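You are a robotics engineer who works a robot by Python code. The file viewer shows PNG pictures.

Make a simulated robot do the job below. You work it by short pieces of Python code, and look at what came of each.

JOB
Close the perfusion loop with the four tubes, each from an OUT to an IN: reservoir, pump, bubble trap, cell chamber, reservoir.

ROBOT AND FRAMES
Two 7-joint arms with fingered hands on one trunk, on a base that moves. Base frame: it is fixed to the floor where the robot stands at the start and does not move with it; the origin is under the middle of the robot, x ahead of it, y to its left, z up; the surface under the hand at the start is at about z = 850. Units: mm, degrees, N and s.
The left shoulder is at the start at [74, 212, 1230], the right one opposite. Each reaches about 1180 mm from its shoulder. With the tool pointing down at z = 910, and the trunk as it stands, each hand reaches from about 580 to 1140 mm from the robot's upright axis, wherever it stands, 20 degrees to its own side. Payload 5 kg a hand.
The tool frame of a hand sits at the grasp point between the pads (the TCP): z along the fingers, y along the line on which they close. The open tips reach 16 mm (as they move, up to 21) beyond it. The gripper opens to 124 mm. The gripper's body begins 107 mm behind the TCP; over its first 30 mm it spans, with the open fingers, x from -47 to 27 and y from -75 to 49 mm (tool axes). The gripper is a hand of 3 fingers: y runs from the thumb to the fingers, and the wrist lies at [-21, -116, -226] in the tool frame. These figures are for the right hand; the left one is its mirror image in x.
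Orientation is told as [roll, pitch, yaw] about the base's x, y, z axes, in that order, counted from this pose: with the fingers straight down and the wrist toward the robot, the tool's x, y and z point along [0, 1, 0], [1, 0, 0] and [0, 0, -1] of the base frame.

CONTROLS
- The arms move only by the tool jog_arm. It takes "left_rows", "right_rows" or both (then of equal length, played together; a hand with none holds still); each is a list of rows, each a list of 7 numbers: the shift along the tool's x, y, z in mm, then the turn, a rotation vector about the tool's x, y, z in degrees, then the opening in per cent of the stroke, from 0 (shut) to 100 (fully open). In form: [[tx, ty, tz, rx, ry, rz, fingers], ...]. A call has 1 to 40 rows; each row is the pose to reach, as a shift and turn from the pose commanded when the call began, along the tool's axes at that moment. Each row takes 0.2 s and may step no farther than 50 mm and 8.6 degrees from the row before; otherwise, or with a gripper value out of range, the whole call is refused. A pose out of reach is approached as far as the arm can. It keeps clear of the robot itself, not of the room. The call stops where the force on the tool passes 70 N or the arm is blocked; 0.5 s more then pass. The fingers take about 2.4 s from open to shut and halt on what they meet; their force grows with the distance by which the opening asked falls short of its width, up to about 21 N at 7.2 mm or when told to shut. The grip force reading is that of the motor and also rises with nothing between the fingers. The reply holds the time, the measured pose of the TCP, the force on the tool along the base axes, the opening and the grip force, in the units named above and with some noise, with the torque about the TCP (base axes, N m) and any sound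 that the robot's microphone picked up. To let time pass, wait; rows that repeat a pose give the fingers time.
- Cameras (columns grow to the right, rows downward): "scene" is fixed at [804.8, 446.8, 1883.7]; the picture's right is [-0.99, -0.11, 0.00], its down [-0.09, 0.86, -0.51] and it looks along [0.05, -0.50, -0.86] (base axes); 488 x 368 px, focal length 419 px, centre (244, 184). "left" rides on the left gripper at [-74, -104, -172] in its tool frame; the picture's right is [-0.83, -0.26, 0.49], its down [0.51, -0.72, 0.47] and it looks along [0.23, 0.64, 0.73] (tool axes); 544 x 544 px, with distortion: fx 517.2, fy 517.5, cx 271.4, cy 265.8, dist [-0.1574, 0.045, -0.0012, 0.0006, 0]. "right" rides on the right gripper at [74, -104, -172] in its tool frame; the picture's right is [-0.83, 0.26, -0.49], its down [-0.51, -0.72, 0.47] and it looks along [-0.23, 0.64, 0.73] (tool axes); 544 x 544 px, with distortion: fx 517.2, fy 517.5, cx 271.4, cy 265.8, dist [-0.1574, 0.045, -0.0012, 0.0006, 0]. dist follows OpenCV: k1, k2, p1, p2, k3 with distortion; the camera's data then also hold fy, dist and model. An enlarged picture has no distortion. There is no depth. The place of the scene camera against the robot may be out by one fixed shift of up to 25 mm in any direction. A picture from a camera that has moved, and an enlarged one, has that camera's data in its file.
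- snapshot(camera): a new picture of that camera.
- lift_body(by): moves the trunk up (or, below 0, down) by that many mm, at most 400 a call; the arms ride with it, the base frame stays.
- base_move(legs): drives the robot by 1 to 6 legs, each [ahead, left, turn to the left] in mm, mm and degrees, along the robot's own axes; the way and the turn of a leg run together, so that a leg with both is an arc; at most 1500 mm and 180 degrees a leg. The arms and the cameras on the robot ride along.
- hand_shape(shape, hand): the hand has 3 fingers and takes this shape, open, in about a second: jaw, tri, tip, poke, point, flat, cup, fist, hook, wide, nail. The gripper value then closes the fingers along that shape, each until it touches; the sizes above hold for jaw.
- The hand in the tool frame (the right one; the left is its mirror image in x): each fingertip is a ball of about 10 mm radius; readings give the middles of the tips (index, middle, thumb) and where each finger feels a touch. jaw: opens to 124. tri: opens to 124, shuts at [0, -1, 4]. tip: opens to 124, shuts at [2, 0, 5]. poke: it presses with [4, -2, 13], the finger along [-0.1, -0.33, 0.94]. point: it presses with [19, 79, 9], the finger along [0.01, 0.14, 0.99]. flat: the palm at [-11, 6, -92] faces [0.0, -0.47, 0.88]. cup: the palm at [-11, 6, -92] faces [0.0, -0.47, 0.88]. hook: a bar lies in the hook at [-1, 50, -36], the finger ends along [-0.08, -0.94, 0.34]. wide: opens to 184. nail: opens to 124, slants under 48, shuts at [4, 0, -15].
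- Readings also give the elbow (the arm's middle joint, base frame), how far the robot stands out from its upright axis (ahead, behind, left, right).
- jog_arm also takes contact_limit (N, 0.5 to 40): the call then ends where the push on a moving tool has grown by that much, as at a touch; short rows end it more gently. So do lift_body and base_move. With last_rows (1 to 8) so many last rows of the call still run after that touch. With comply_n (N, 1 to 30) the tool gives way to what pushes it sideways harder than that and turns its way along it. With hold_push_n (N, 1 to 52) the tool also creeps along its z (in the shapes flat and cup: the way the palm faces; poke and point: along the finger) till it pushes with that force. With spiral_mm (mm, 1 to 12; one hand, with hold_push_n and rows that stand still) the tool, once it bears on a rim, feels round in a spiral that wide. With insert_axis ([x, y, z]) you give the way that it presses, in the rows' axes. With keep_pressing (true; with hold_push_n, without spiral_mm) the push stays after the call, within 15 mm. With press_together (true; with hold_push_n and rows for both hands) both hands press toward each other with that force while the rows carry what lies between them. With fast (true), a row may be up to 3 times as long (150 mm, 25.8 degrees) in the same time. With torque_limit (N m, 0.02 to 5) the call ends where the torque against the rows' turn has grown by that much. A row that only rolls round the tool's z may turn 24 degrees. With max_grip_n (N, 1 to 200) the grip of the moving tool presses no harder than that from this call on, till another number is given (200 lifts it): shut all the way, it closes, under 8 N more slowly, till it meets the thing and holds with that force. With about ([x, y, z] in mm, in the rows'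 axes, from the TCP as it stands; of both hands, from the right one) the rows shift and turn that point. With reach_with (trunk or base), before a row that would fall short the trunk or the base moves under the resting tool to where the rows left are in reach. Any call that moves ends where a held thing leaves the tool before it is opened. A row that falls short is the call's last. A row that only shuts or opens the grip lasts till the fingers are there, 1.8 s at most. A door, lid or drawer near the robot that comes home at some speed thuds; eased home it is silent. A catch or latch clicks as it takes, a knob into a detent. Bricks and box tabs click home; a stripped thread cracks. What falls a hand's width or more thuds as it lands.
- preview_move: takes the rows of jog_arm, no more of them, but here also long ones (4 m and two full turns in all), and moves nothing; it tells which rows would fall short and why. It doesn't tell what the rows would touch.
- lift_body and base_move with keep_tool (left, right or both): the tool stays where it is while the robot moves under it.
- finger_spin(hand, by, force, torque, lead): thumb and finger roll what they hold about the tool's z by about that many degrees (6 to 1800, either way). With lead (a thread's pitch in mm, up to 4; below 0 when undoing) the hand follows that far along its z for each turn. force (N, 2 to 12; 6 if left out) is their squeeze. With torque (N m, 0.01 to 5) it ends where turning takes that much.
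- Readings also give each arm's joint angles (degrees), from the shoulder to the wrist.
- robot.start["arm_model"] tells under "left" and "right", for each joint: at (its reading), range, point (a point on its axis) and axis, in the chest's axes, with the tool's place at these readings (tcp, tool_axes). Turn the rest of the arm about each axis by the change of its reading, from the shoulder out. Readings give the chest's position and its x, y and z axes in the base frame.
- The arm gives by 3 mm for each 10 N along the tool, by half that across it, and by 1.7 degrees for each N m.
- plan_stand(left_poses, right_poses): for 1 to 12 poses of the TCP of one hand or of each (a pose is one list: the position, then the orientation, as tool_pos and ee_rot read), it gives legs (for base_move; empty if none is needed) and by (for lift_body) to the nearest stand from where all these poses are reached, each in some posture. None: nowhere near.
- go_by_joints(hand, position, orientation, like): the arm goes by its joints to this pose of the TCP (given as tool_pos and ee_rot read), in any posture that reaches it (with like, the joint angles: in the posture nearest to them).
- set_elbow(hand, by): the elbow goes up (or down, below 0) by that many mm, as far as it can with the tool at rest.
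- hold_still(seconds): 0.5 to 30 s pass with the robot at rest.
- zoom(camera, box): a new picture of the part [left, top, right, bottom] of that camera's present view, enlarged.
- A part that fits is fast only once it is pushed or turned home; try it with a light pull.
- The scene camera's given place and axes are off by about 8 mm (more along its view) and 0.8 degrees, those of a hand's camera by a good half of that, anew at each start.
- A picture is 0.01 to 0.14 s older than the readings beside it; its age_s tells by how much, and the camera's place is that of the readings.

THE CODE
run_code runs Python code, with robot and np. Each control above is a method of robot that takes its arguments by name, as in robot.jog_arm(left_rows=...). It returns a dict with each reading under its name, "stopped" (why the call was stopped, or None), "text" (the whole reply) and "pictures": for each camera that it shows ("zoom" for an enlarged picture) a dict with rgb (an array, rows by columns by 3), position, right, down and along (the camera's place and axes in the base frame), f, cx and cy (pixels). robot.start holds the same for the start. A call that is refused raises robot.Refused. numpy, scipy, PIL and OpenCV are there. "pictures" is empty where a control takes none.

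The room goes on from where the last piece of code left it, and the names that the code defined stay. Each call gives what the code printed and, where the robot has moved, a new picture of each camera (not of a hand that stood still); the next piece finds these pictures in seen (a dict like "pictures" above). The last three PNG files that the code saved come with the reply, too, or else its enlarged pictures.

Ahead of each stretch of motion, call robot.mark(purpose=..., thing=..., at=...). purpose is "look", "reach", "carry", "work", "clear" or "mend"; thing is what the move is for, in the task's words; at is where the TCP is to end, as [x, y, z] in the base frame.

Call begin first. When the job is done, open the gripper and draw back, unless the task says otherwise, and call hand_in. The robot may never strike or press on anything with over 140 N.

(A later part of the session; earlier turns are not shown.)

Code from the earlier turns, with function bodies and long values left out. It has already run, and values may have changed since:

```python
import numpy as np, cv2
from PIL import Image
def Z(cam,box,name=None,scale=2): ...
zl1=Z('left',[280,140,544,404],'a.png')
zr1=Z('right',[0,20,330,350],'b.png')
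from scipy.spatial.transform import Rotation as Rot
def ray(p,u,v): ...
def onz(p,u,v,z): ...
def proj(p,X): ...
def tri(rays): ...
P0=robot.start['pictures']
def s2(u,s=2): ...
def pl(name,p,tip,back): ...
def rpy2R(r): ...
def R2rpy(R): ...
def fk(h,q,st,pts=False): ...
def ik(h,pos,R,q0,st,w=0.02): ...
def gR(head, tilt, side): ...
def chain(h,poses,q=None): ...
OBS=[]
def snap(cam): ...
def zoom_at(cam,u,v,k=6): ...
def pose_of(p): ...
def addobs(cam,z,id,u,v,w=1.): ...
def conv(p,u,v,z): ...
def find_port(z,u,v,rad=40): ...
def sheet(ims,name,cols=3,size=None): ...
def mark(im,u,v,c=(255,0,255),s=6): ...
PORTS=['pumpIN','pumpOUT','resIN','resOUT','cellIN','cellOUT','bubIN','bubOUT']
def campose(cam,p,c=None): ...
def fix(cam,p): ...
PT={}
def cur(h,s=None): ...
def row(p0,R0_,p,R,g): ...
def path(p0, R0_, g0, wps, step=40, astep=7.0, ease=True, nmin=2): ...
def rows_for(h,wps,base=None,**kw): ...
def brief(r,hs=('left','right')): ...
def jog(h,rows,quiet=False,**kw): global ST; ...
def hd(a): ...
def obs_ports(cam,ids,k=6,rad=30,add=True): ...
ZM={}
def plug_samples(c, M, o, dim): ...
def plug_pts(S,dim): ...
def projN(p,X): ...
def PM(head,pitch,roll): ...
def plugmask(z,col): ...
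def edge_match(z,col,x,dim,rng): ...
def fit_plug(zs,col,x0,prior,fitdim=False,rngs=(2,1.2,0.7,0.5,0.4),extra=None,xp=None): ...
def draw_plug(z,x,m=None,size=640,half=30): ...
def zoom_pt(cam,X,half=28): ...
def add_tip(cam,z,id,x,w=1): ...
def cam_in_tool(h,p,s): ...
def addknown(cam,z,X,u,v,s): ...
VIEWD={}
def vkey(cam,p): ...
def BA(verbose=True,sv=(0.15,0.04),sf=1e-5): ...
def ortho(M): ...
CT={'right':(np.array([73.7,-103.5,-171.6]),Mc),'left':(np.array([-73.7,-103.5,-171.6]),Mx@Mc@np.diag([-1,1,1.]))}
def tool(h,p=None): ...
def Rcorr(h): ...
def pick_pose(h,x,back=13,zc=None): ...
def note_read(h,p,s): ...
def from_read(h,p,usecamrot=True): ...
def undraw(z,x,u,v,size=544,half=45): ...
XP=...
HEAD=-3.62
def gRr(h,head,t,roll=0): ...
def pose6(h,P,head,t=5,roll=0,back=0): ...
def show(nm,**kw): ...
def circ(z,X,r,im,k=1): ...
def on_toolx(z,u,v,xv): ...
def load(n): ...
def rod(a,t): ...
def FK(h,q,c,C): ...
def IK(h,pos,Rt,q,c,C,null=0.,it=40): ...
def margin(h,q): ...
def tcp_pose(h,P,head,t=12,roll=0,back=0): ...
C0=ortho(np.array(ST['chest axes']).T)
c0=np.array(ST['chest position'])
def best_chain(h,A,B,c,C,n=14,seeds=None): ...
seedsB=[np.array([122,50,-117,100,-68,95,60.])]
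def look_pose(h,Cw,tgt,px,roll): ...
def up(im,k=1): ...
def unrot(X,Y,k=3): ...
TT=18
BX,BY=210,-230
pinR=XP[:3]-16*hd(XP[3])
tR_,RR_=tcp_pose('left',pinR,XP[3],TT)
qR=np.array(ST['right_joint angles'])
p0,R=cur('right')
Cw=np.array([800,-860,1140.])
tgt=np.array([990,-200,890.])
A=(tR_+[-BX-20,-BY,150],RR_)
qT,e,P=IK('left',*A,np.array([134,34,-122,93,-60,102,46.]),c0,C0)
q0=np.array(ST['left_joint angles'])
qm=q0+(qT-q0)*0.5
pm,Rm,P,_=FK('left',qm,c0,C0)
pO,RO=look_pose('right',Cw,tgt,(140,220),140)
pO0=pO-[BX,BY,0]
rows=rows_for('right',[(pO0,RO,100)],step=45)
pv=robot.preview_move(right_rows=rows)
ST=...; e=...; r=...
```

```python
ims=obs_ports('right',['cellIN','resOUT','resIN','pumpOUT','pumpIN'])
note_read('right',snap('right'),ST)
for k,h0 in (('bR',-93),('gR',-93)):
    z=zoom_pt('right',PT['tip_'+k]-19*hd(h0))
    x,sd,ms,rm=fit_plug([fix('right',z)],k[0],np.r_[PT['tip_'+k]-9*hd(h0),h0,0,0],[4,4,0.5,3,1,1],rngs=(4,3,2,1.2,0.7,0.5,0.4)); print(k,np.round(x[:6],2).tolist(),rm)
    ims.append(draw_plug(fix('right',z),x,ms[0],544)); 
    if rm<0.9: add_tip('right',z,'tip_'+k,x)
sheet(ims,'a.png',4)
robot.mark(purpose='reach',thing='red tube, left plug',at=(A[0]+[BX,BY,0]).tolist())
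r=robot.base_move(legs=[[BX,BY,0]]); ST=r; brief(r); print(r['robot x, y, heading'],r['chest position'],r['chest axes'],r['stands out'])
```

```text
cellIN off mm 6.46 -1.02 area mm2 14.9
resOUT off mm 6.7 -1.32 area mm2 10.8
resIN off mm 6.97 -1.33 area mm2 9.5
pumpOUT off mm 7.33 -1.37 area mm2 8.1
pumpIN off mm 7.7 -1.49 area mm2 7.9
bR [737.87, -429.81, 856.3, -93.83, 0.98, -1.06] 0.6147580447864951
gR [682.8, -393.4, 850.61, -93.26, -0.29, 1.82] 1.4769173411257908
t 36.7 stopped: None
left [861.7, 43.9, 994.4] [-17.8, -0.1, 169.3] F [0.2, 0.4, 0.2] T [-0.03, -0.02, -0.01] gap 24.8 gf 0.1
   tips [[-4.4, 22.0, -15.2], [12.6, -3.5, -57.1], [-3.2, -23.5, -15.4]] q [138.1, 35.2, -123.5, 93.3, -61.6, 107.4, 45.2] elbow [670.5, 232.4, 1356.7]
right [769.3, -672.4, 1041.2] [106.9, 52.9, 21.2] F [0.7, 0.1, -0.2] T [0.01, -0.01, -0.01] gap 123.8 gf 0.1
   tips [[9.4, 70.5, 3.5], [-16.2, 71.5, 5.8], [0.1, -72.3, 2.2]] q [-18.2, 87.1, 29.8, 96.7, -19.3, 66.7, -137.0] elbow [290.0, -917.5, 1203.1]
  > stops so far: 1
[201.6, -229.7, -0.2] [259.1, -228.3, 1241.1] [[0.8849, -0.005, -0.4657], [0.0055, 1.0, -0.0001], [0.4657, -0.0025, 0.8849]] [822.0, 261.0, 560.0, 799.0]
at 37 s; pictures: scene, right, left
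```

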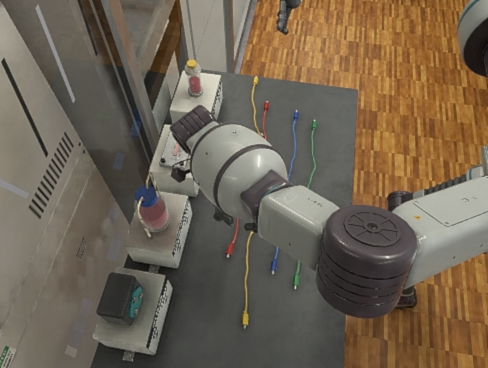

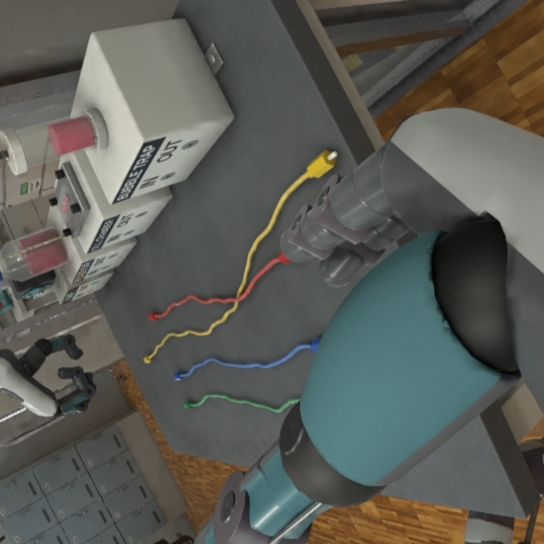

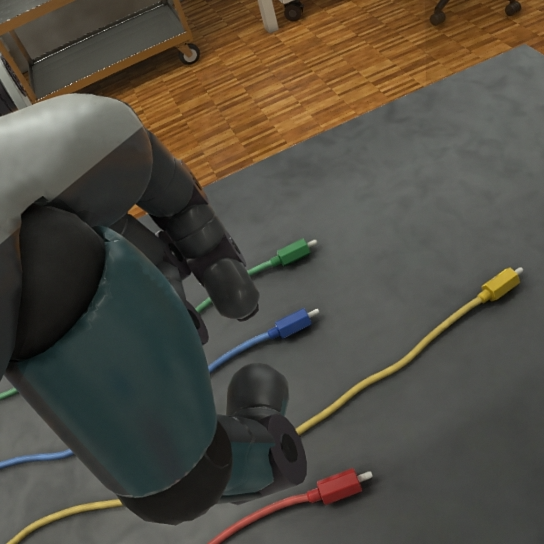

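View /workdir/runs/start0/a.png

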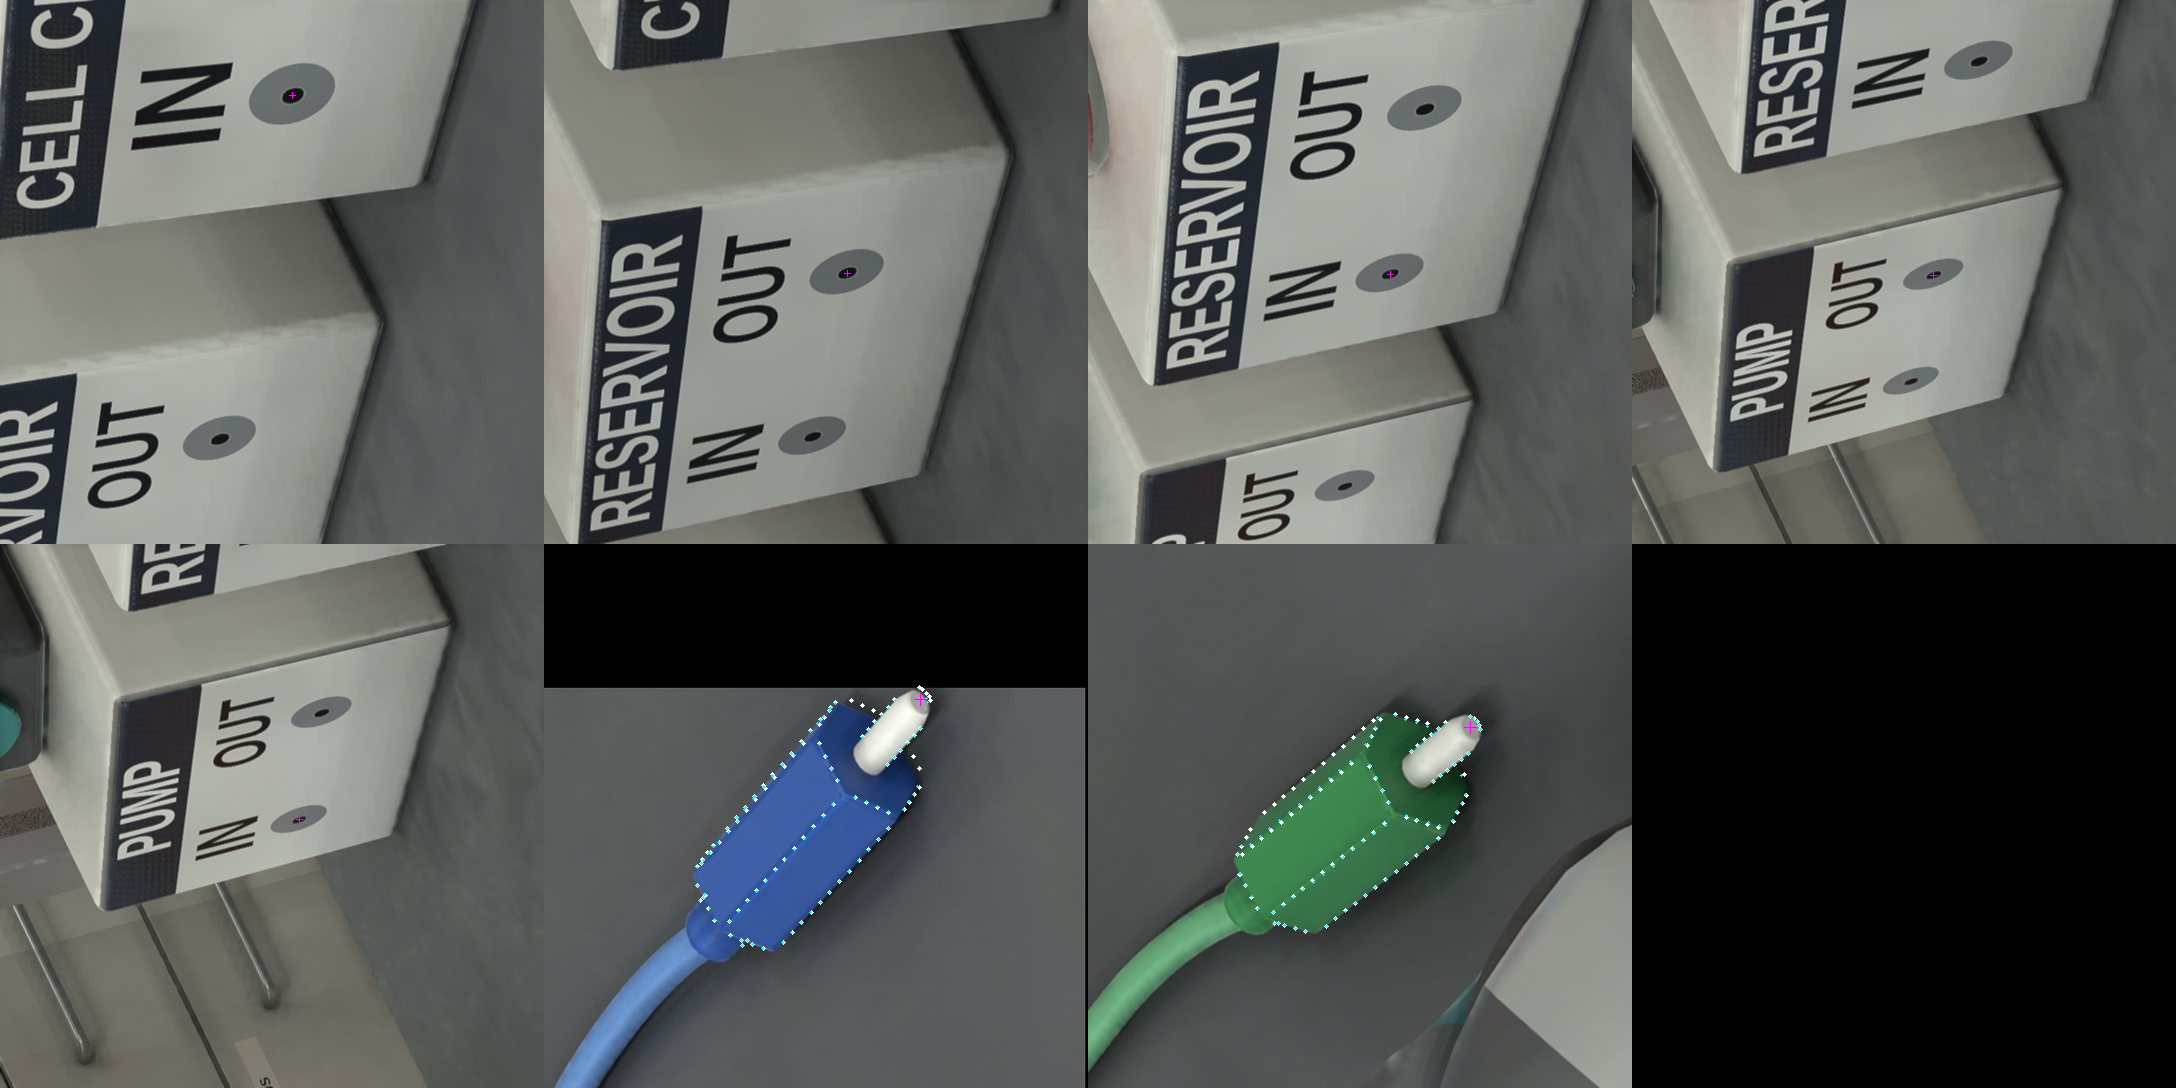

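```python
bad=[i for i,o in enumerate(OBS) if o[2]=='tip_bR' and o[0]=='right'][-1]; OBS.pop(bad)
BA(False,sv=(0.8,0.06))
ims=[]
for k,h0 in (('yL',94),('bL',85),('gL',86)):
    z=zoom_pt('left',PT['tip_'+k]-19*hd(h0))
    x,sd,ms,rm=fit_plug([fix('left',z)],k[0],np.r_[PT['tip_'+k]-9*hd(h0),h0,0,0],[5,5,0.5,3,1,1],rngs=(5,4,3,2,1.2,0.7,0.5,0.4)); print(k,np.round(x[:6],2).tolist(),rm,PT['tip_'+k]-9*hd(h0))
    ims.append(draw_plug(fix('left',z),x,ms[0],544)); ZM[k+'2']=(z,x)
k='yR';h0=-94
z=zoom_pt('right',PT['tip_'+k]-19*hd(h0))
x,sd,ms,rm=fit_plug([fix('right',z)],k[0],np.r_[PT['tip_'+k]-9*hd(h0),h0,0,0],[5,5,0.5,3,1,1],rngs=(5,4,3,2,1.2,0.7,0.5,0.4)); print(k,np.round(x[:6],2).tolist(),rm,PT['tip_'+k]-9*hd(h0))
ims.append(draw_plug(fix('right',z),x,ms[0],544)); ZM[k+'2']=(z,x)
ZO={}
for id in PORTS[::-1]:
    z=zoom_pt('right',PT[id],20); ZO[id]=z; ims.append(mark(z['rgb'],*proj(fix('right',z),PT[id]),s=4))
sheet(ims,'b.png',4)
```

```text
cost 29.3 F [0.0, 0.0, -0.0]
scene [0.79, -5.99, 0.03, -0.38, -0.31, -0.21] sd [3.19, 2.31, 2.11, 0.09, 0.14, 0.11] rms mm 0.12
left [2.32, 2.14, 2.77, -0.87, 0.15, 0.53] sd [1.05, 1.07, 1.98, 0.14, 0.11, 0.1] rms mm 0.05
right [-0.11, -0.14, -1.46, 0.12, -0.21, 0.27] sd [1.33, 1.96, 1.82, 0.11, 0.06, 0.12] rms mm 0.03
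head -3.56 span 710.9
yL [827.89, 234.29, 854.23, 93.43, 0.64, 0.35] 0.4806132209086583 [828.9 233.5 854.5]
bL [771.07, 93.35, 855.03, 85.87, 0.73, -0.64] 0.8111494412804658 [771.9  93.8 854.5]
gL [712.67, 124.98, 854.8, 85.07, 1.5, 0.07] 0.4965192205648909 [713.9 125.3 854.5]
yR [881.49, -554.71, 854.4, -92.89, -0.11, 1.87] 0.8513419085526773 [ 879.3 -557.9  854.5]
at 37 s; pictures: none, as the robot has not moved
```

View /workdir/runs/start0/b.png

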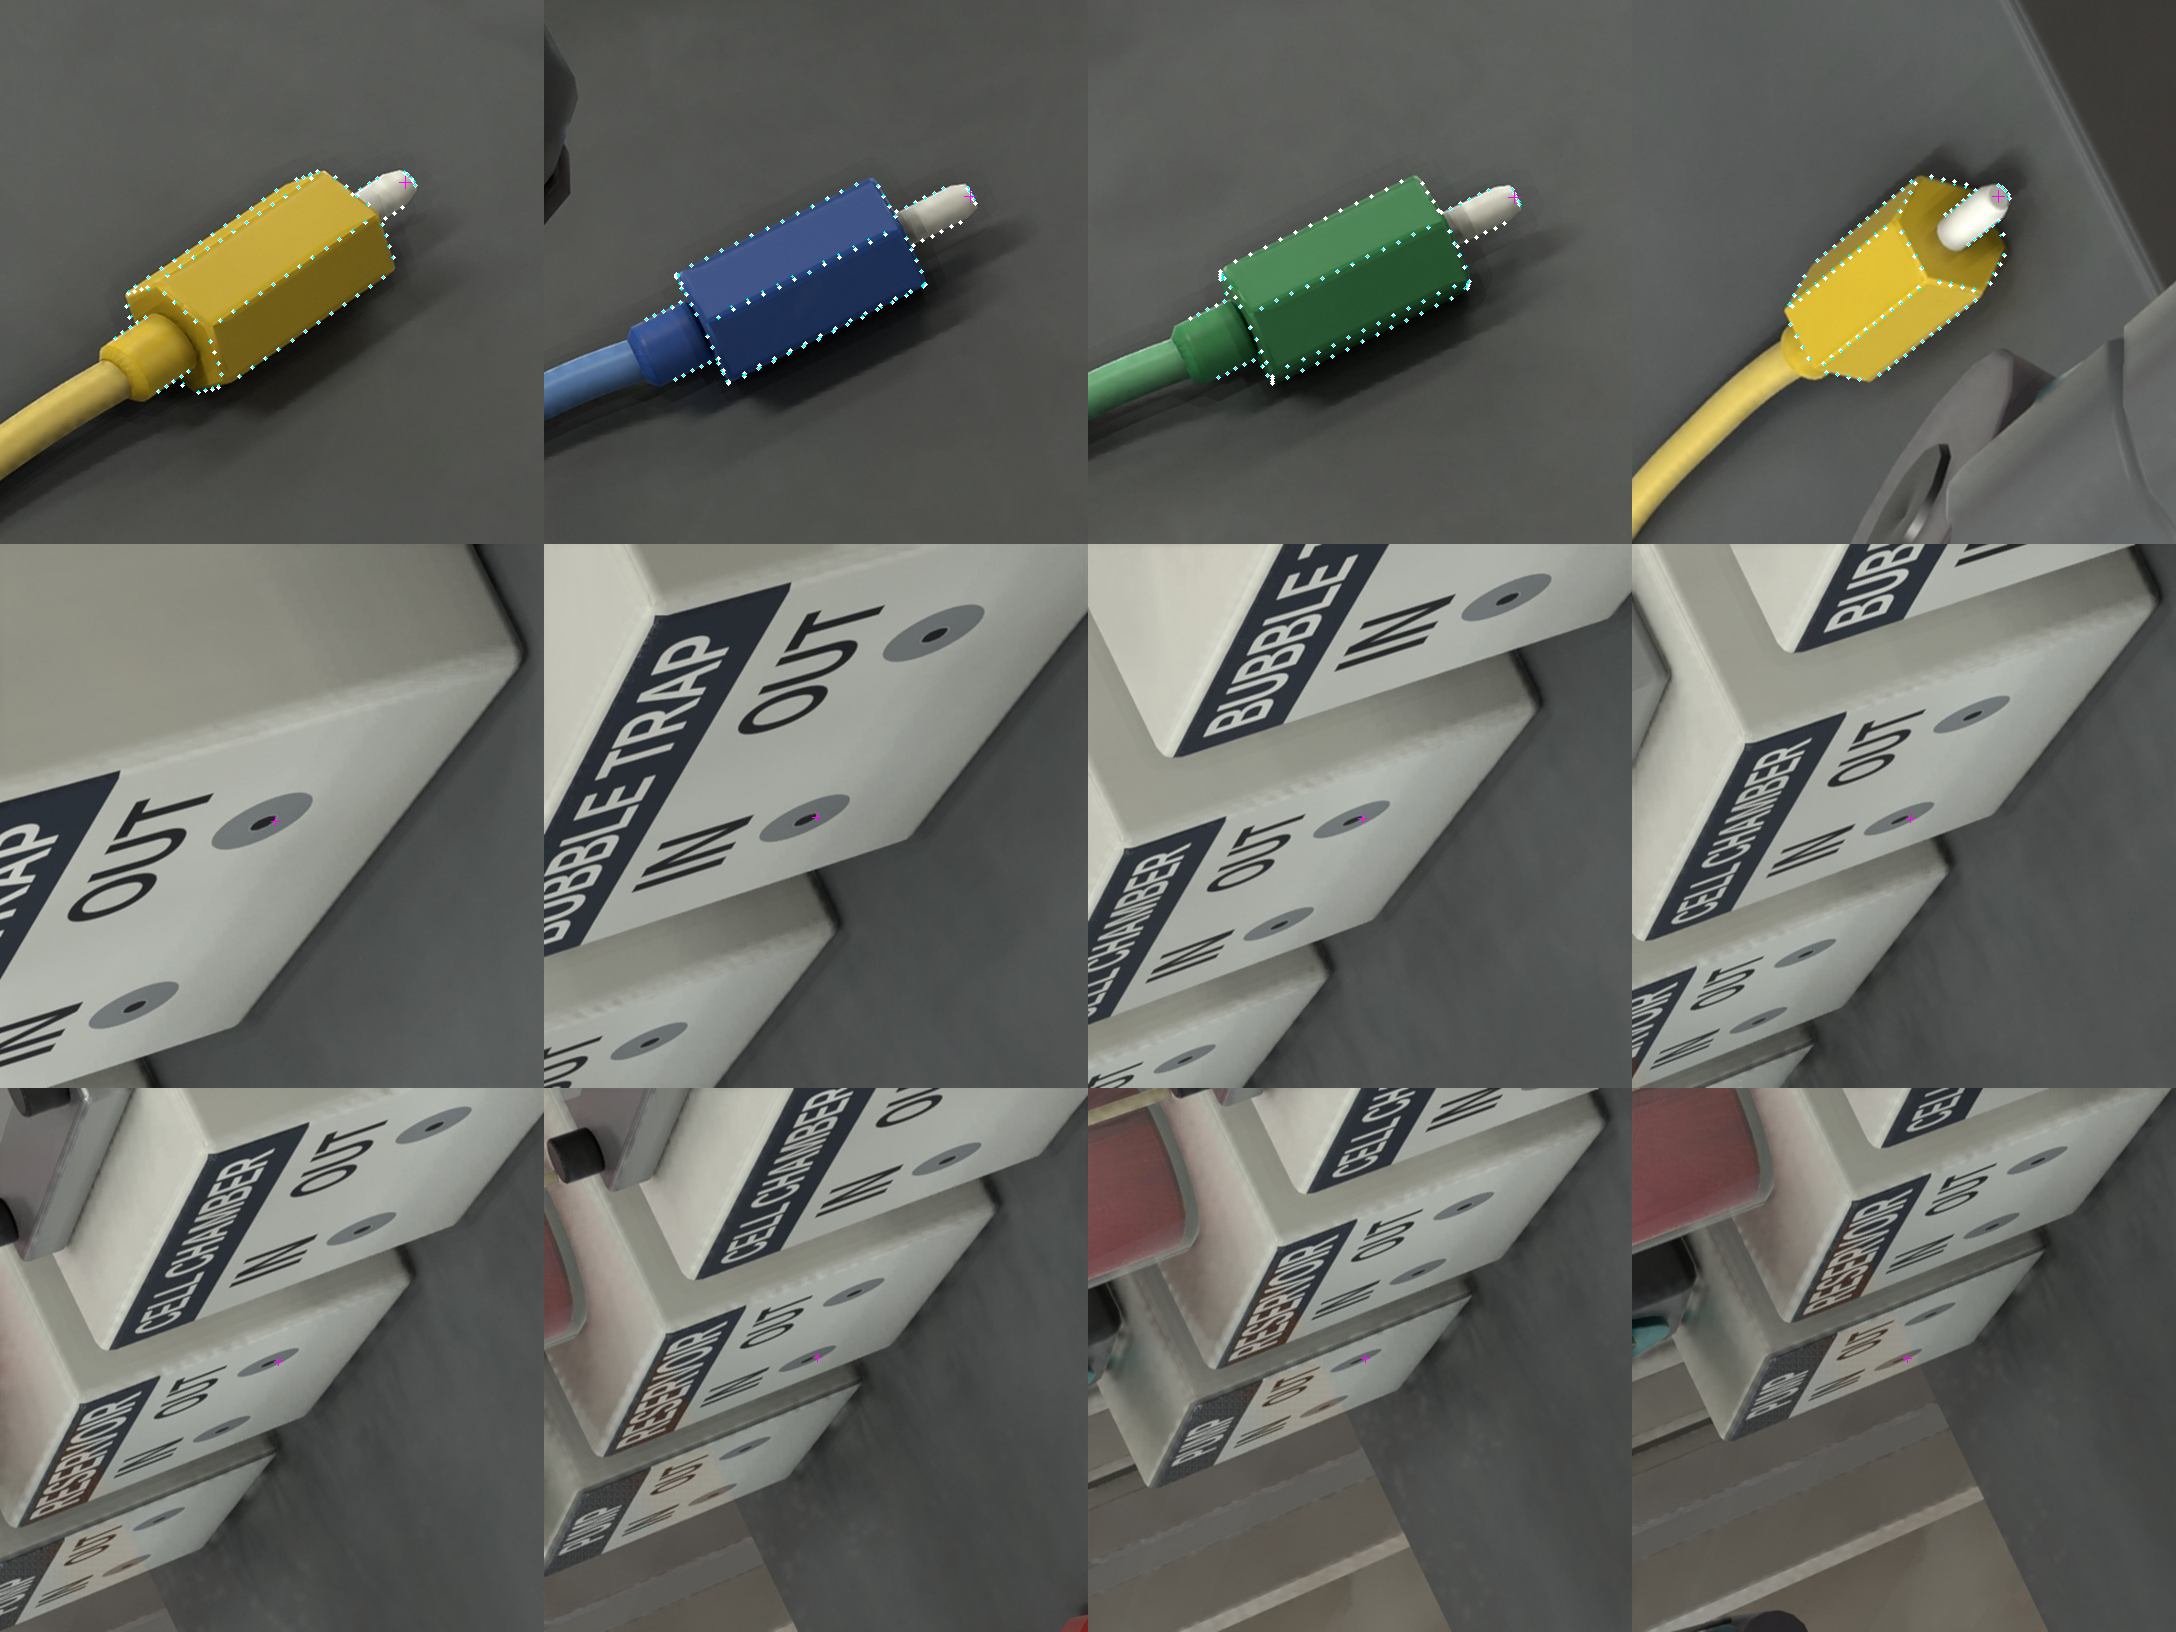

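```python
def find_hole(z,u,v,sc,rad=4.0):
    g=cv2.GaussianBlur(z['rgb'].astype(np.float32).mean(2),(0,0),max(0.6,0.15*sc))
    H,W=g.shape; yy,xx=np.mgrid[:H,:W]
    m=(xx-u)**2+(yy-v)**2<(rad*sc)**2
    i=np.argmin(np.where(m,g,1e9)); y0,x0=divmod(i,W)
    loc=(xx-x0)**2+(yy-y0)**2<(4*sc)**2
    ring=np.percentile(g[loc],35); th=(ring+g[y0,x0])/2
    n,lab=cv2.connectedComponents(((g<th)&loc).astype(np.uint8)); mm=lab==lab[y0,x0]
    w=(th-g[mm]); return (xx[mm]*w).sum()/w.sum(),(yy[mm]*w).sum()/w.sum(),mm.sum()
for id in PORTS:
    z=ZO[id]; zf=fix('right',z); u,v=proj(zf,PT[id]); sc=z['f']/((PT[id]-zf['position'])@zf['along'])
    a,b,n=find_hole(z,u-2.7*sc,v+0.3*sc,sc,3); print(id,round((a-u)/sc,2),round((b-v)/sc,2),n); addobs('right',z,id,a,b)
for k,cam in (('yL','left'),('bL','left'),('gL','left'),('yR','right')):
    z,x=ZM[k+'2']; add_tip(cam,z,'tip_'+k,x)
BA(True,sv=(0.8,0.06))
for k,v in VIEWD.items(): print(k[:4],np.round(v,2).tolist())
zr=zoom_pt('left',XP[:3]-10*hd(XP[3]))
x,sd,ms,rm=fit_plug([fix('left',zr)],'r',np.r_[XP[:2],PT['tip_bL'][2],XP[3],0,0],[5,5,0.3,3,1,1],rngs=(5,4,3,2,1.2,0.7,0.5,0.4)); print(np.round(x[:6],2).tolist(),rm)
Image.fromarray(draw_plug(fix('left',zr),x,ms[0],544)).save('a.png')
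```

```text
pumpIN -3.52 1.02 33
pumpOUT -3.27 0.96 28
resIN -3.1 0.69 30
resOUT -2.92 0.65 34
cellIN -2.66 0.5 50
cellOUT -2.48 0.45 66
bubIN -2.22 0.39 120
bubOUT -2.09 0.33 172
cost 41.5 F [0.0, 0.0, 0.0]
scene [1.12, -7.0, 0.17, -0.42, -0.33, -0.26] sd [2.49, 1.89, 1.88, 0.08, 0.13, 0.09] rms mm 0.18
left [2.01, 2.24, 2.88, -0.88, 0.17, 0.51] sd [0.87, 0.9, 0.99, 0.12, 0.1, 0.09] rms mm 0.05
right [-0.13, 0.47, -1.68, 0.18, -0.16, 0.24] sd [0.94, 1.56, 1.41, 0.08, 0.05, 0.11] rms mm 0.04
pumpIN [1024.2  283.9  888.7] [0.7 0.7 0.8]
pumpOUT [1019.3  204.   888.7] [0.6 0.7 0.8]
resIN [1011.3   74.2  888.7] [0.6 0.7 0.8]
resOUT [1006.4   -5.6  888.7] [0.6 0.7 0.8]
cellIN [ 998.4 -135.5  888.7] [0.7 0.8 0.8]
cellOUT [ 993.4 -215.4  888.7] [0.8 0.8 0.8]
bubIN [ 985.5 -345.2  888.7] [0.9 1.  0.8]
bubOUT [ 980.5 -425.1  888.7] [1.  1.  0.8]
tip_bL [772.4 102.4 855.1] [0.6 0.6 0.8]
tip_bR [ 738.9 -435.1  855.1] [1.1 1.  0.8]
tip_gL [714.3 133.9 855.1] [0.7 0.6 0.8]
tip_gR [ 681.4 -403.6  855.1] [1.1 1.  0.8]
tip_rL [888.9  72.5 855.1] [0.5 0.6 0.8]
tip_rR [ 835.1 -462.7  855.1] [1.2 1.1 0.8]
tip_yL [828.2 242.4 855.2] [0.6 0.6 0.8]
tip_yR [ 879.7 -566.3  855.2] [1.3 1.2 0.8]
  worst 21 scene tip_yR [-0.64, -0.11]
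  worst 9 scene pumpOUT [-0.06, 0.39]
  worst 16 scene bubIN [0.18, 0.22]
view dev max [0.68, 0.62, 0.81, 0.04, 0.07, 0.03]
head -3.53 span 710.3
('left', 594.0, 177.5, 1505.6) [-0.16, -0.09, 0.36, 0.01, -0.01, -0.0]
('left', 695.3, 8.5, 1225.5) [0.29, 0.19, -0.49, -0.02, 0.01, -0.0]
('left', 764.7, -94.6, 1007.9) [0.04, -0.62, -0.81, 0.02, -0.0, -0.01]
('right', 480.1, -228.5, 1436.7) [0.15, -0.57, 0.39, 0.03, -0.0, 0.03]
('scene', 804.8, 446.8, 1883.7) [-0.0, -0.0, 0.0, -0.0, -0.0, -0.0]
('left', 762.2, -99.1, 962.8) [-0.24, 0.48, 0.5, -0.02, -0.0, 0.01]
('left', 594.1, 177.8, 1504.7) [0.18, -0.28, 0.37, 0.01, 0.0, 0.01]
('left', 696.2, 8.2, 1224.8) [-0.13, 0.67, -0.59, -0.02, -0.0, -0.01]
('left', 763.7, -97.3, 962.3) [-0.0, -0.27, -0.73, 0.0, 0.0, 0.01]
('left', 764.4, -95.9, 1009.1) [0.11, -0.05, 1.21, -0.0, 0.0, -0.0]
('right', 480.1, -228.5, 1437.2) [0.04, -0.07, -0.18, 0.0, -0.0, 0.0]
('right', 594.4, -630.4, 1135.9) [-0.68, 0.48, -0.22, -0.04, -0.07, -0.03]
('left', 969.9, 41.9, 1181.6) [0.53, 0.34, 0.59, -0.01, 0.01, 0.01]
('right', 793.3, -862.1, 1136.8) [0.5, 0.12, -0.28, 0.01, 0.07, 0.0]
[889.97, 62.44, 855.17, 79.76, 0.2, 0.12] 0.28439939575660494
at 37 s; pictures: a.png
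```

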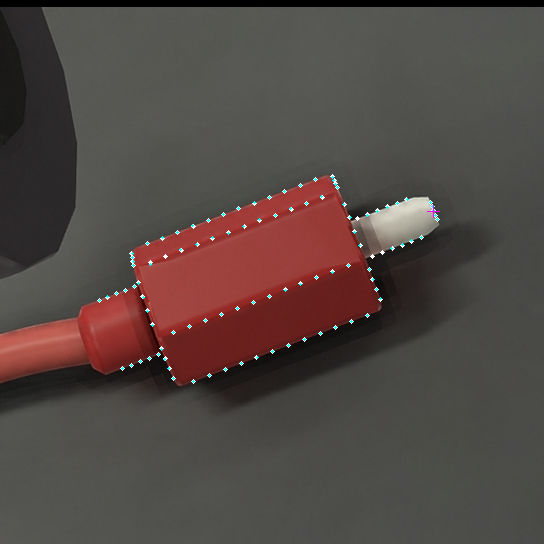

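```python
XP=x[:6].copy(); ZT=PT['tip_bL'][2]-6.5; print('table',ZT)
Lf=fix('left',P0['left']); Sf=fix('scene',P0['scene'])
f1=onz(fix('right',zr1),s2(306),s2(123),ZT+104); f2=onz(fix('left',zl1),s2(618),s2(75),ZT+104); top,_=tri([ray(Sf,150.5,174),ray(Lf,481,36)]); cap,_=tri([ray(Sf,145.5,194.5),ray(Lf,445,62)])
print(f1,f2,top,cap)
def segd(P,a,b):
    t=np.clip((P-a)@(b-a)/((b-a)@(b-a)),0,1); return np.linalg.norm(P-a-t*(b-a))
OBST=[(f1,np.r_[f1[:2],1110],3),(f2,np.r_[f2[:2],1110],3),(np.r_[cap[:2],955],np.r_[cap[:2],1030],36),(np.r_[cap[:2],1030],np.r_[cap[:2],1075],24),(np.array([1044,-390,955.]),np.array([1044,-390,1060.]),20),(np.array([1100,225,990.]),np.array([1100,255,990.]),55)]
def clearance(h,q,c,C):
    p,R,P,Ax=FK(h,q,c,C); w=P[5]; out={}
    pts=[w+Ax[5]*s+40*(np.cos(a)*np.cross(Ax[5],Ax[4])/np.linalg.norm(np.cross(Ax[5],Ax[4]))+np.sin(a)*Ax[4]) for s in (-58,0,58) for a in np.linspace(0,6.28,16)]
    out['wrist']=min(segd(X,a,b)-r_ for X in pts for a,b,r_ in OBST)
    out['cam']=min(segd(p+R@CT[h][0]-R@CT[h][1][:,2]*10,a,b)-r_-25 for a,b,r_ in OBST)
    out['bulb']=min(segd(w+(P[4]-w)*0.6,a,b)-r_-92 for a,b,r_ in OBST)
    out['flange']=min(segd(P[6]+(P[6]-w)*0.3,a,b)-r_-50 for a,b,r_ in OBST)
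    return {k:round(v) for k,v in out.items()}
def chest(): return np.array(ST['chest position']),ortho(np.array(ST['chest axes']).T)
NB=np.array([-3.8,-0.8,-15.3])  # middle between the two tip balls, nail shape, left hand
def nail_pose(x,t=TT,back=15.5,zc=None,dyaw=0):
    R=gR(x[3]+dyaw,t,1); pin=x[:3]-back*hd(x[3]); pin[2]=ZT+13 if zc is None else zc
    return pin-R@NB,R
tcp,Rp=nail_pose(XP)
q=np.array(ST['left_joint angles']); p0,R=cur('left')
for s in np.linspace(0,1,6):
    q,e,P=IK('left',p0+(tcp-p0)*s,Rp,q,*chest()); print(np.round(q),P[5],clearance('left',q,*chest()))
```

```text
table 848.6287486843582
[1066.5  -19.1  952.6] [1073.3   80.2  952.6] [1068.2  -19.6 1089.9] [1069.3   29.5 1084.8]
[ 138.   35. -124.   93.  -61.  107.   46.] [ 959.6  -65.2 1202.3] {'wrist': 75, 'cam': 100, 'bulb': 176, 'flange': 99}
[ 136.   35. -124.   92.  -63.  105.   45.] [ 964.6  -64.3 1172.6] {'wrist': 56, 'cam': 75, 'bulb': 156, 'flange': 90}
[ 133.   34. -125.   91.  -64.  104.   45.] [ 969.6  -63.4 1142.9] {'wrist': 44, 'cam': 54, 'bulb': 137, 'flange': 79}
[ 131.   33. -125.   89.  -66.  102.   44.] [ 974.6  -62.5 1113.2] {'wrist': 34, 'cam': 37, 'bulb': 118, 'flange': 66}
[ 129.   32. -126.   87.  -67.  100.   43.] [ 979.6  -61.6 1083.5] {'wrist': 27, 'cam': 26, 'bulb': 101, 'flange': 59}
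[ 126.   31. -126.   84.  -68.   99.   42.] [ 984.6  -60.7 1053.8] {'wrist': 22, 'cam': 13, 'bulb': 86, 'flange': 54}
at 37 s; pictures: none, as the robot has not moved
```

```python
def tool2(h):
    a,R=tool(h); b,_=cur(h); return (a+b)/2,R
robot.mark(purpose='reach',thing='red tube, left plug',at=tcp.tolist())
base=tool2('left')
r=jog('left',rows_for('left',[(tcp+[-8,0,55],Rp,20),(tcp+[0,0,12],Rp,20)],base=base,step=30))
def fitP(cams,col,x0,prior=[4,4,0.3,3,1,1],rngs=(4,3,2,1.2,0.7,0.5,0.4),half=28,**kw):
    ctr=x0[:3]-10*PM(*x0[3:6])[:,0]; zs=[fix(c,zoom_pt(c,ctr,half)) for c in cams]
    x,sd,ms,rm=fit_plug(zs,col,x0[:6],prior,rngs=rngs,**kw); print('plug',np.round(x[:6],2).tolist(),'sd',np.round(sd[:6],2).tolist(),'rm',round(rm,2),[len(m) for m in ms])
    return x[:6],zs,ms
x,zs,ms=fitP(['left'],'r',XP)
tp,tR=tool('left'); tips=[tp+tR@t for t in r['left_fingertips']]; M=PM(x[3],0,0); print('tips in plug frame',[M.T@(t-x[:3]) for t in tips]); print(tp,cur('left')[0])
z=zs[0]; 
for X,rr in zip([tips[0],tips[2]],(9,10.5)): z['rgb']=circ(z,X,rr,z['rgb'])
zo=zoom_pt('right',x[:3],40)
sheet([draw_plug(z,x,ms[0],700,30),cv2.resize(zo['rgb'],(700,700))],'a.png',2)
```

```text
t 38.6 stopped: None
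left [885.5, 48.2, 857.2] [-17.9, 0.1, 170.1] F [-0.2, -1.0, -0.7] T [0.04, 0.01, 0.02] gap 24.8 gf 0.1
   tips [[-4.4, 22.0, -15.2], [12.6, -3.5, -57.1], [-3.2, -23.5, -15.4]] q [127.1, 31.5, -125.6, 85.4, -67.6, 99.6, 42.6] elbow [701.4, 206.8, 1277.8]
  > left joints allow a turn about the tool's z of: [220.0, -130.0]
  > stops so far: 1
plug [887.81, 62.17, 854.97, 79.96, -0.27, -1.77] sd [0.2, 0.05, 0.34, 0.29, 0.43, 0.85] rm 0.66 [65]
tips in plug frame [array([-16.6,  21.8,  19.2]), array([-45.7,  -3.7,  53.8]), array([-17.7, -23.7,  19. ])]
[885.2  46.4 858.4] [885.5  48.2 857.2]
at 39 s; pictures: scene, left, a.png
```

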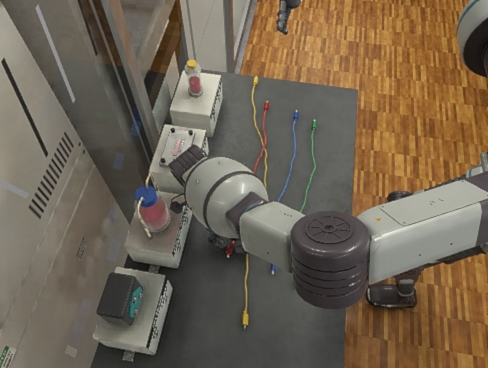

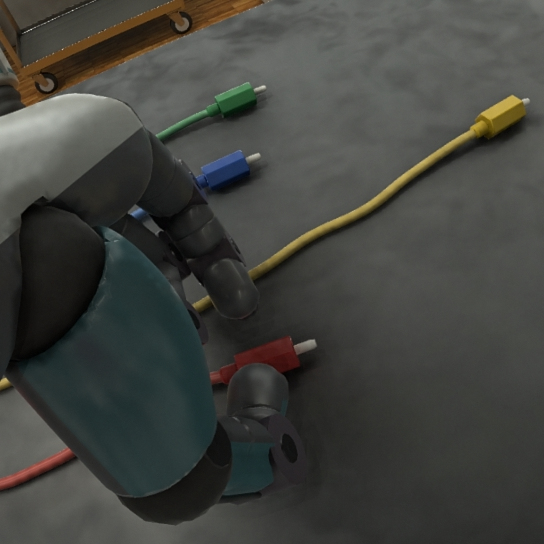

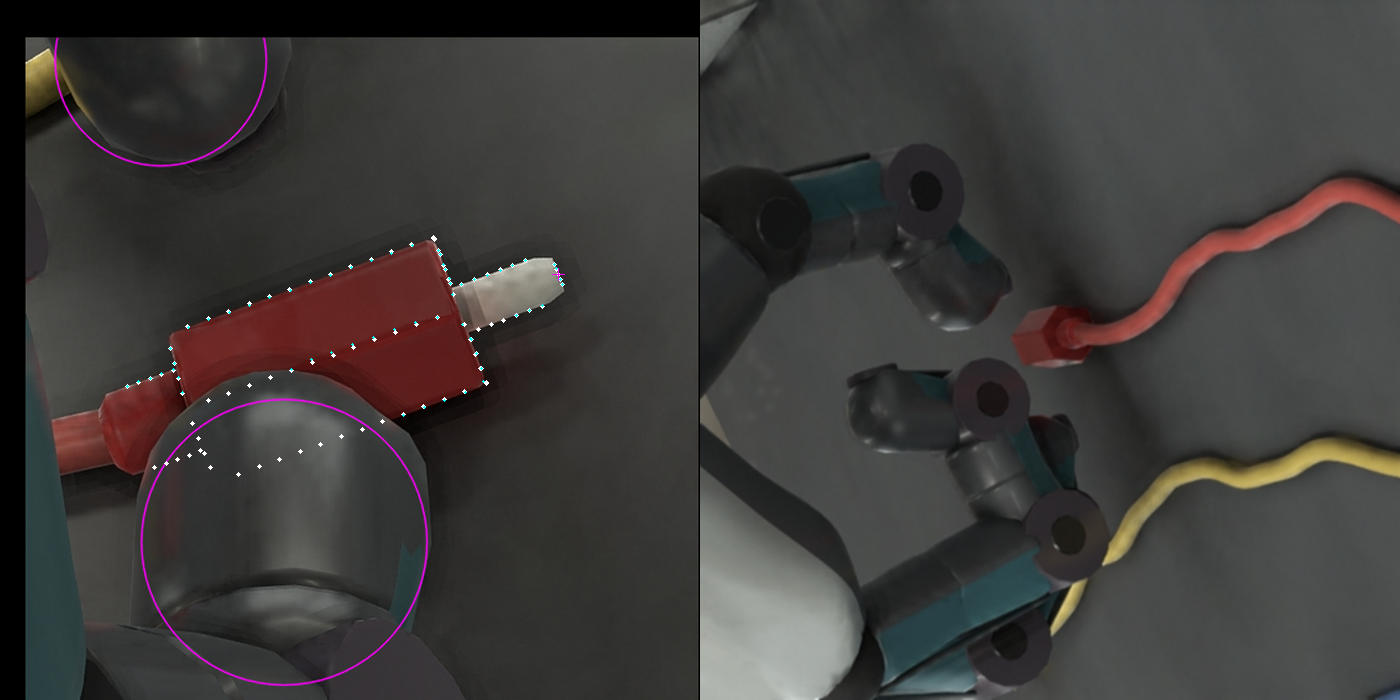

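```python
XP=x.copy()
def touch_down(x,along=0.,lat=0.,g=20,dist=(3,6,8.5,10.3,11.5,12.5,13.3,14.1,14.9,15.7,16.5,17.3)):
    tp,tR=tool('left'); M=PM(x[3],0,0); d=M@[along,lat,0]
    rows=[row(tp,tR,tp+d*min(1,(i+1)/2)+[0,0,-dz],tR,g) for i,dz in enumerate(dist)]
    r=jog('left',rows,contact_limit=3.0)
    return r
def rel_tips(x):
    tp,tR=tool('left'); M=PM(*x[3:5],0); return [M.T@(tp+tR@t-x[:3]) for t in ST['left_fingertips']]
def views(x,name='a.png',col='r',fit=True,size=700,**kw):
    if fit: x,zs,ms=fitP(['left'],col,x,**kw)
    else: zs=[fix('left',zoom_pt('left',x[:3]))];ms=[None]
    zo=zoom_pt('right',x[:3]-12*hd(x[3]),40)
    sheet([draw_plug(zs[0],x,ms[0],size,30),cv2.resize(zo['rgb'],(size,size),interpolation=cv2.INTER_CUBIC)],name,2); return x
r=touch_down(XP,1.0,0)
x=views(XP); print(rel_tips(x))
```

```text
t 41.2 stopped: stopped in row 10 (left hand): the force on the tool changed by as much as was asked; the commanded pose now lies on the row's line, as far along as the tool got
left [887.1, 49.1, 845.3] [-17.9, 0.2, 170.1] F [-0.6, 0.7, 2.4] T [-0.01, 0.0, 0.02] gap 25.1 gf 0.1
   tips [[-4.4, 22.0, -15.2], [12.6, -3.5, -57.1], [-2.6, -22.6, -17.0]] q [125.9, 31.4, -125.7, 84.6, -68.4, 98.8, 42.3] elbow [702.2, 204.9, 1270.6]
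  > left_touch: [-, -, [2.7, -15.3, -6.3]]
  > left joints allow a turn about the tool's z of: [220.0, -130.0]
  > stops so far: 1
  > stopped in row 10 (left hand): the force on the tool changed by as much as was asked; the commanded pose now lies on the row's line, as far along as the tool got
plug [888.24, 62.6, 855.0, 80.19, -0.68, -1.31] sd [0.15, 0.04, 0.25, 0.29, 0.44, 0.44] rm 0.65 [101]
[array([-14.7,  21.3,   5.7]), array([-44.3,  -4.1,  40. ]), array([-17. , -23.3,   7. ])]
at 41 s; pictures: scene, left, a.png
```

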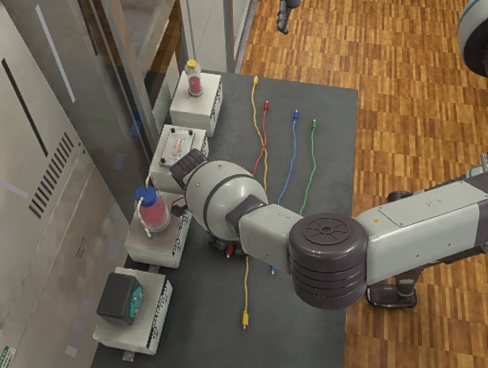

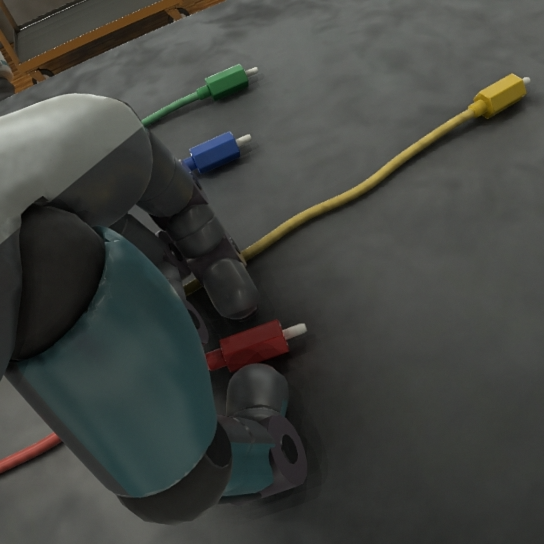

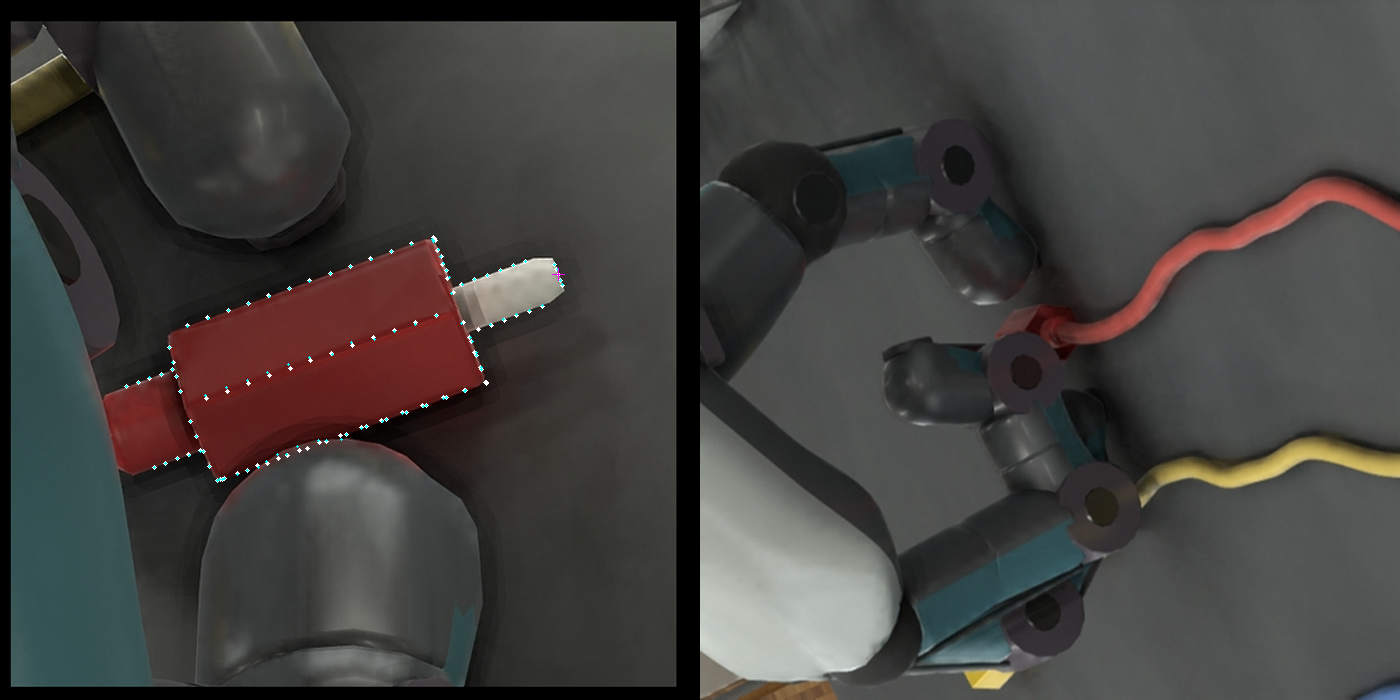

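```python
XP=x.copy()
def shut(push=4,g0=20):
    tp,tR=tool('left'); ax=(tR.T@[0,0,-1.]).tolist()
    return jog('left',[[0,0,0,0,0,0,g0]]*3+[[0,0,0,0,0,0,0]]*3,hold_push_n=push,max_grip_n=5,insert_axis=ax)
r=shut()
x=views(XP,prior=[3,3,2,5,8,20]); print(rel_tips(x))
```

```text
t 43.7 stopped: None
left [886.9, 48.6, 845.1] [-17.9, 0.2, 170.1] F [0.4, 0.6, 2.9] T [0.0, -0.01, 0.02] gap 7.5 gf 5.0
   tips [[-6.5, 10.8, -13.5], [13.3, -5.3, -67.2], [-2.9, -18.1, -16.7]] q [125.9, 31.4, -125.7, 84.7, -68.4, 98.8, 42.4] elbow [702.2, 204.9, 1270.6]
  > left_mean force: [0.52, 0.27, 3.43]
  > left_touch: [[-5.5, 4.8, -10.2], -, [-0.6, -9.8, -9.4]]
  > right_mean force: [0.14, 0.08, -0.09]
  > left joints allow a turn about the tool's z of: [220.0, -130.0]
  > stops so far: 1
plug [890.61, 63.23, 855.1, 77.47, -1.37, -0.81] sd [0.33, 0.05, 0.54, 0.46, 0.75, 0.59] rm 0.7 [79]
[array([-13.4,  12.4,   4.4]), array([-49.1,  -5.2,  48.5]), array([-16.5, -16.7,   6.3])]
at 44 s; pictures: scene, left, a.png
```

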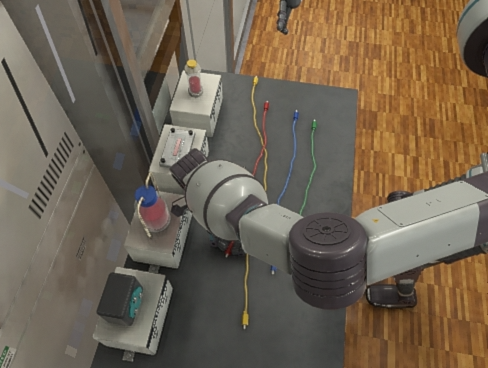

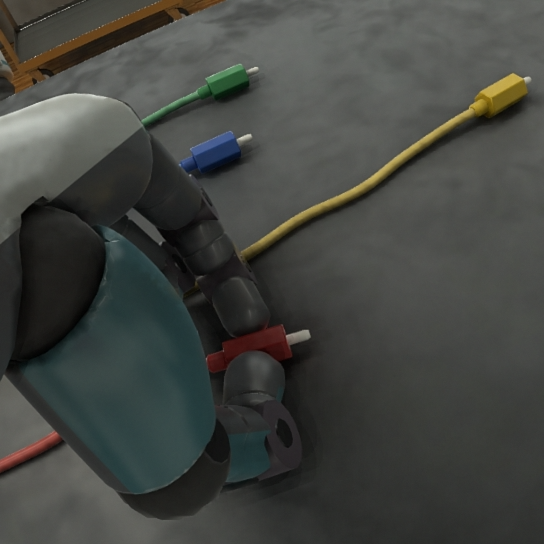

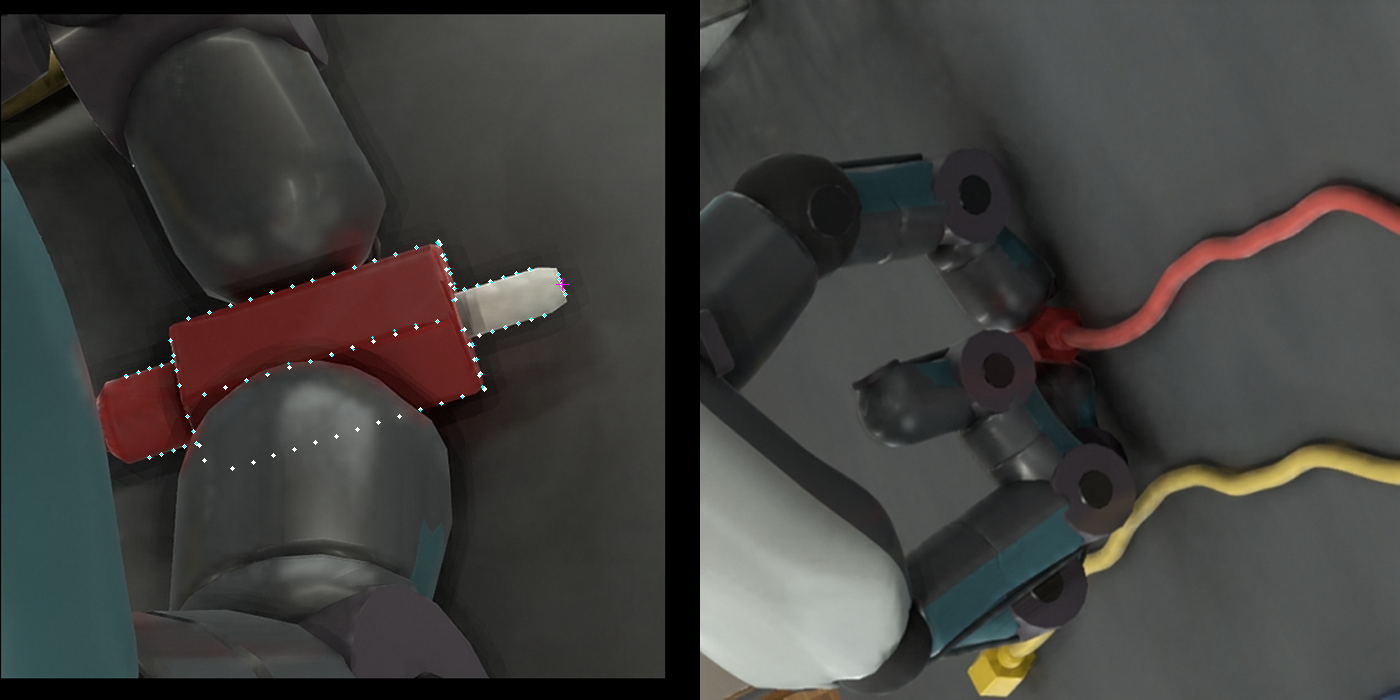

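```python
XP=x.copy()
tp,tR=tool('left'); HOLD=(tR.T@(x[:3]-tp),tR.T@PM(*x[3:6]))
def plug_now():
    tp,tR=tool('left'); M=tR@HOLD[1]; e=Rot.from_matrix(M).as_euler('ZYX',degrees=True); return np.r_[tp+tR@HOLD[0],e[0],-e[1],e[2]]
def set_hold(x):
    global HOLD
    tp,tR=tool('left'); HOLD=(tR.T@(x[:3]-tp),tR.T@PM(*x[3:6])); a=HOLD[1][:,0]
    print('in tool: front',np.round(HOLD[0],2).tolist(),'t_eff',round(np.degrees(np.arctan2(a[2],-a[0])),1),'yaw',round(np.degrees(np.arcsin(a[1])),1))
set_hold(x)
robot.mark(purpose='carry',thing='red tube, left plug',at=(PT['pumpIN']-16*hd(HEAD)).tolist())
r=jog('left',[row(tp,tR,tp+[0,0,d],tR,0) for d in (4,12,20,28)])
x=views(plug_now(),prior=[3,3,3,6,10,25]); set_hold(x); print(rel_tips(x))
```

```text
in tool: front [-17.08, -2.12, -5.04] t_eff 19.4 yaw -2.6
t 45.0 stopped: None
left [887.8, 49.1, 870.8] [-17.9, 0.1, 169.9] F [-0.4, 0.0, 0.5] T [0.05, 0.02, -0.03] gap 5.4 gf 3.2
   tips [[-6.5, 10.8, -13.5], [13.4, -4.4, -65.5], [-3.6, -15.9, -17.0]] q [127.7, 32.0, -124.9, 85.7, -67.6, 100.7, 42.6] elbow [696.4, 210.5, 1284.7]
  > left_touch: [[-2.2, 3.8, -8.3], -, [-4.0, -8.4, -10.0]]
  > left joints allow a turn about the tool's z of: [220.0, -130.0]
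  > stops so far: 1
plug [891.23, 62.17, 879.52, 82.52, 0.74, -2.33] sd [0.38, 0.07, 0.65, 0.44, 0.66, 0.62] rm 0.55 [63]
in tool: front [-16.51, -0.97, -3.32] t_eff 17.2 yaw 2.5
[array([-12.1,  12.3,   6.7]), array([-47.1,  -1.3,  50.5]), array([-17. , -14.2,   9.3])]
at 45 s; pictures: scene, left, a.png
```

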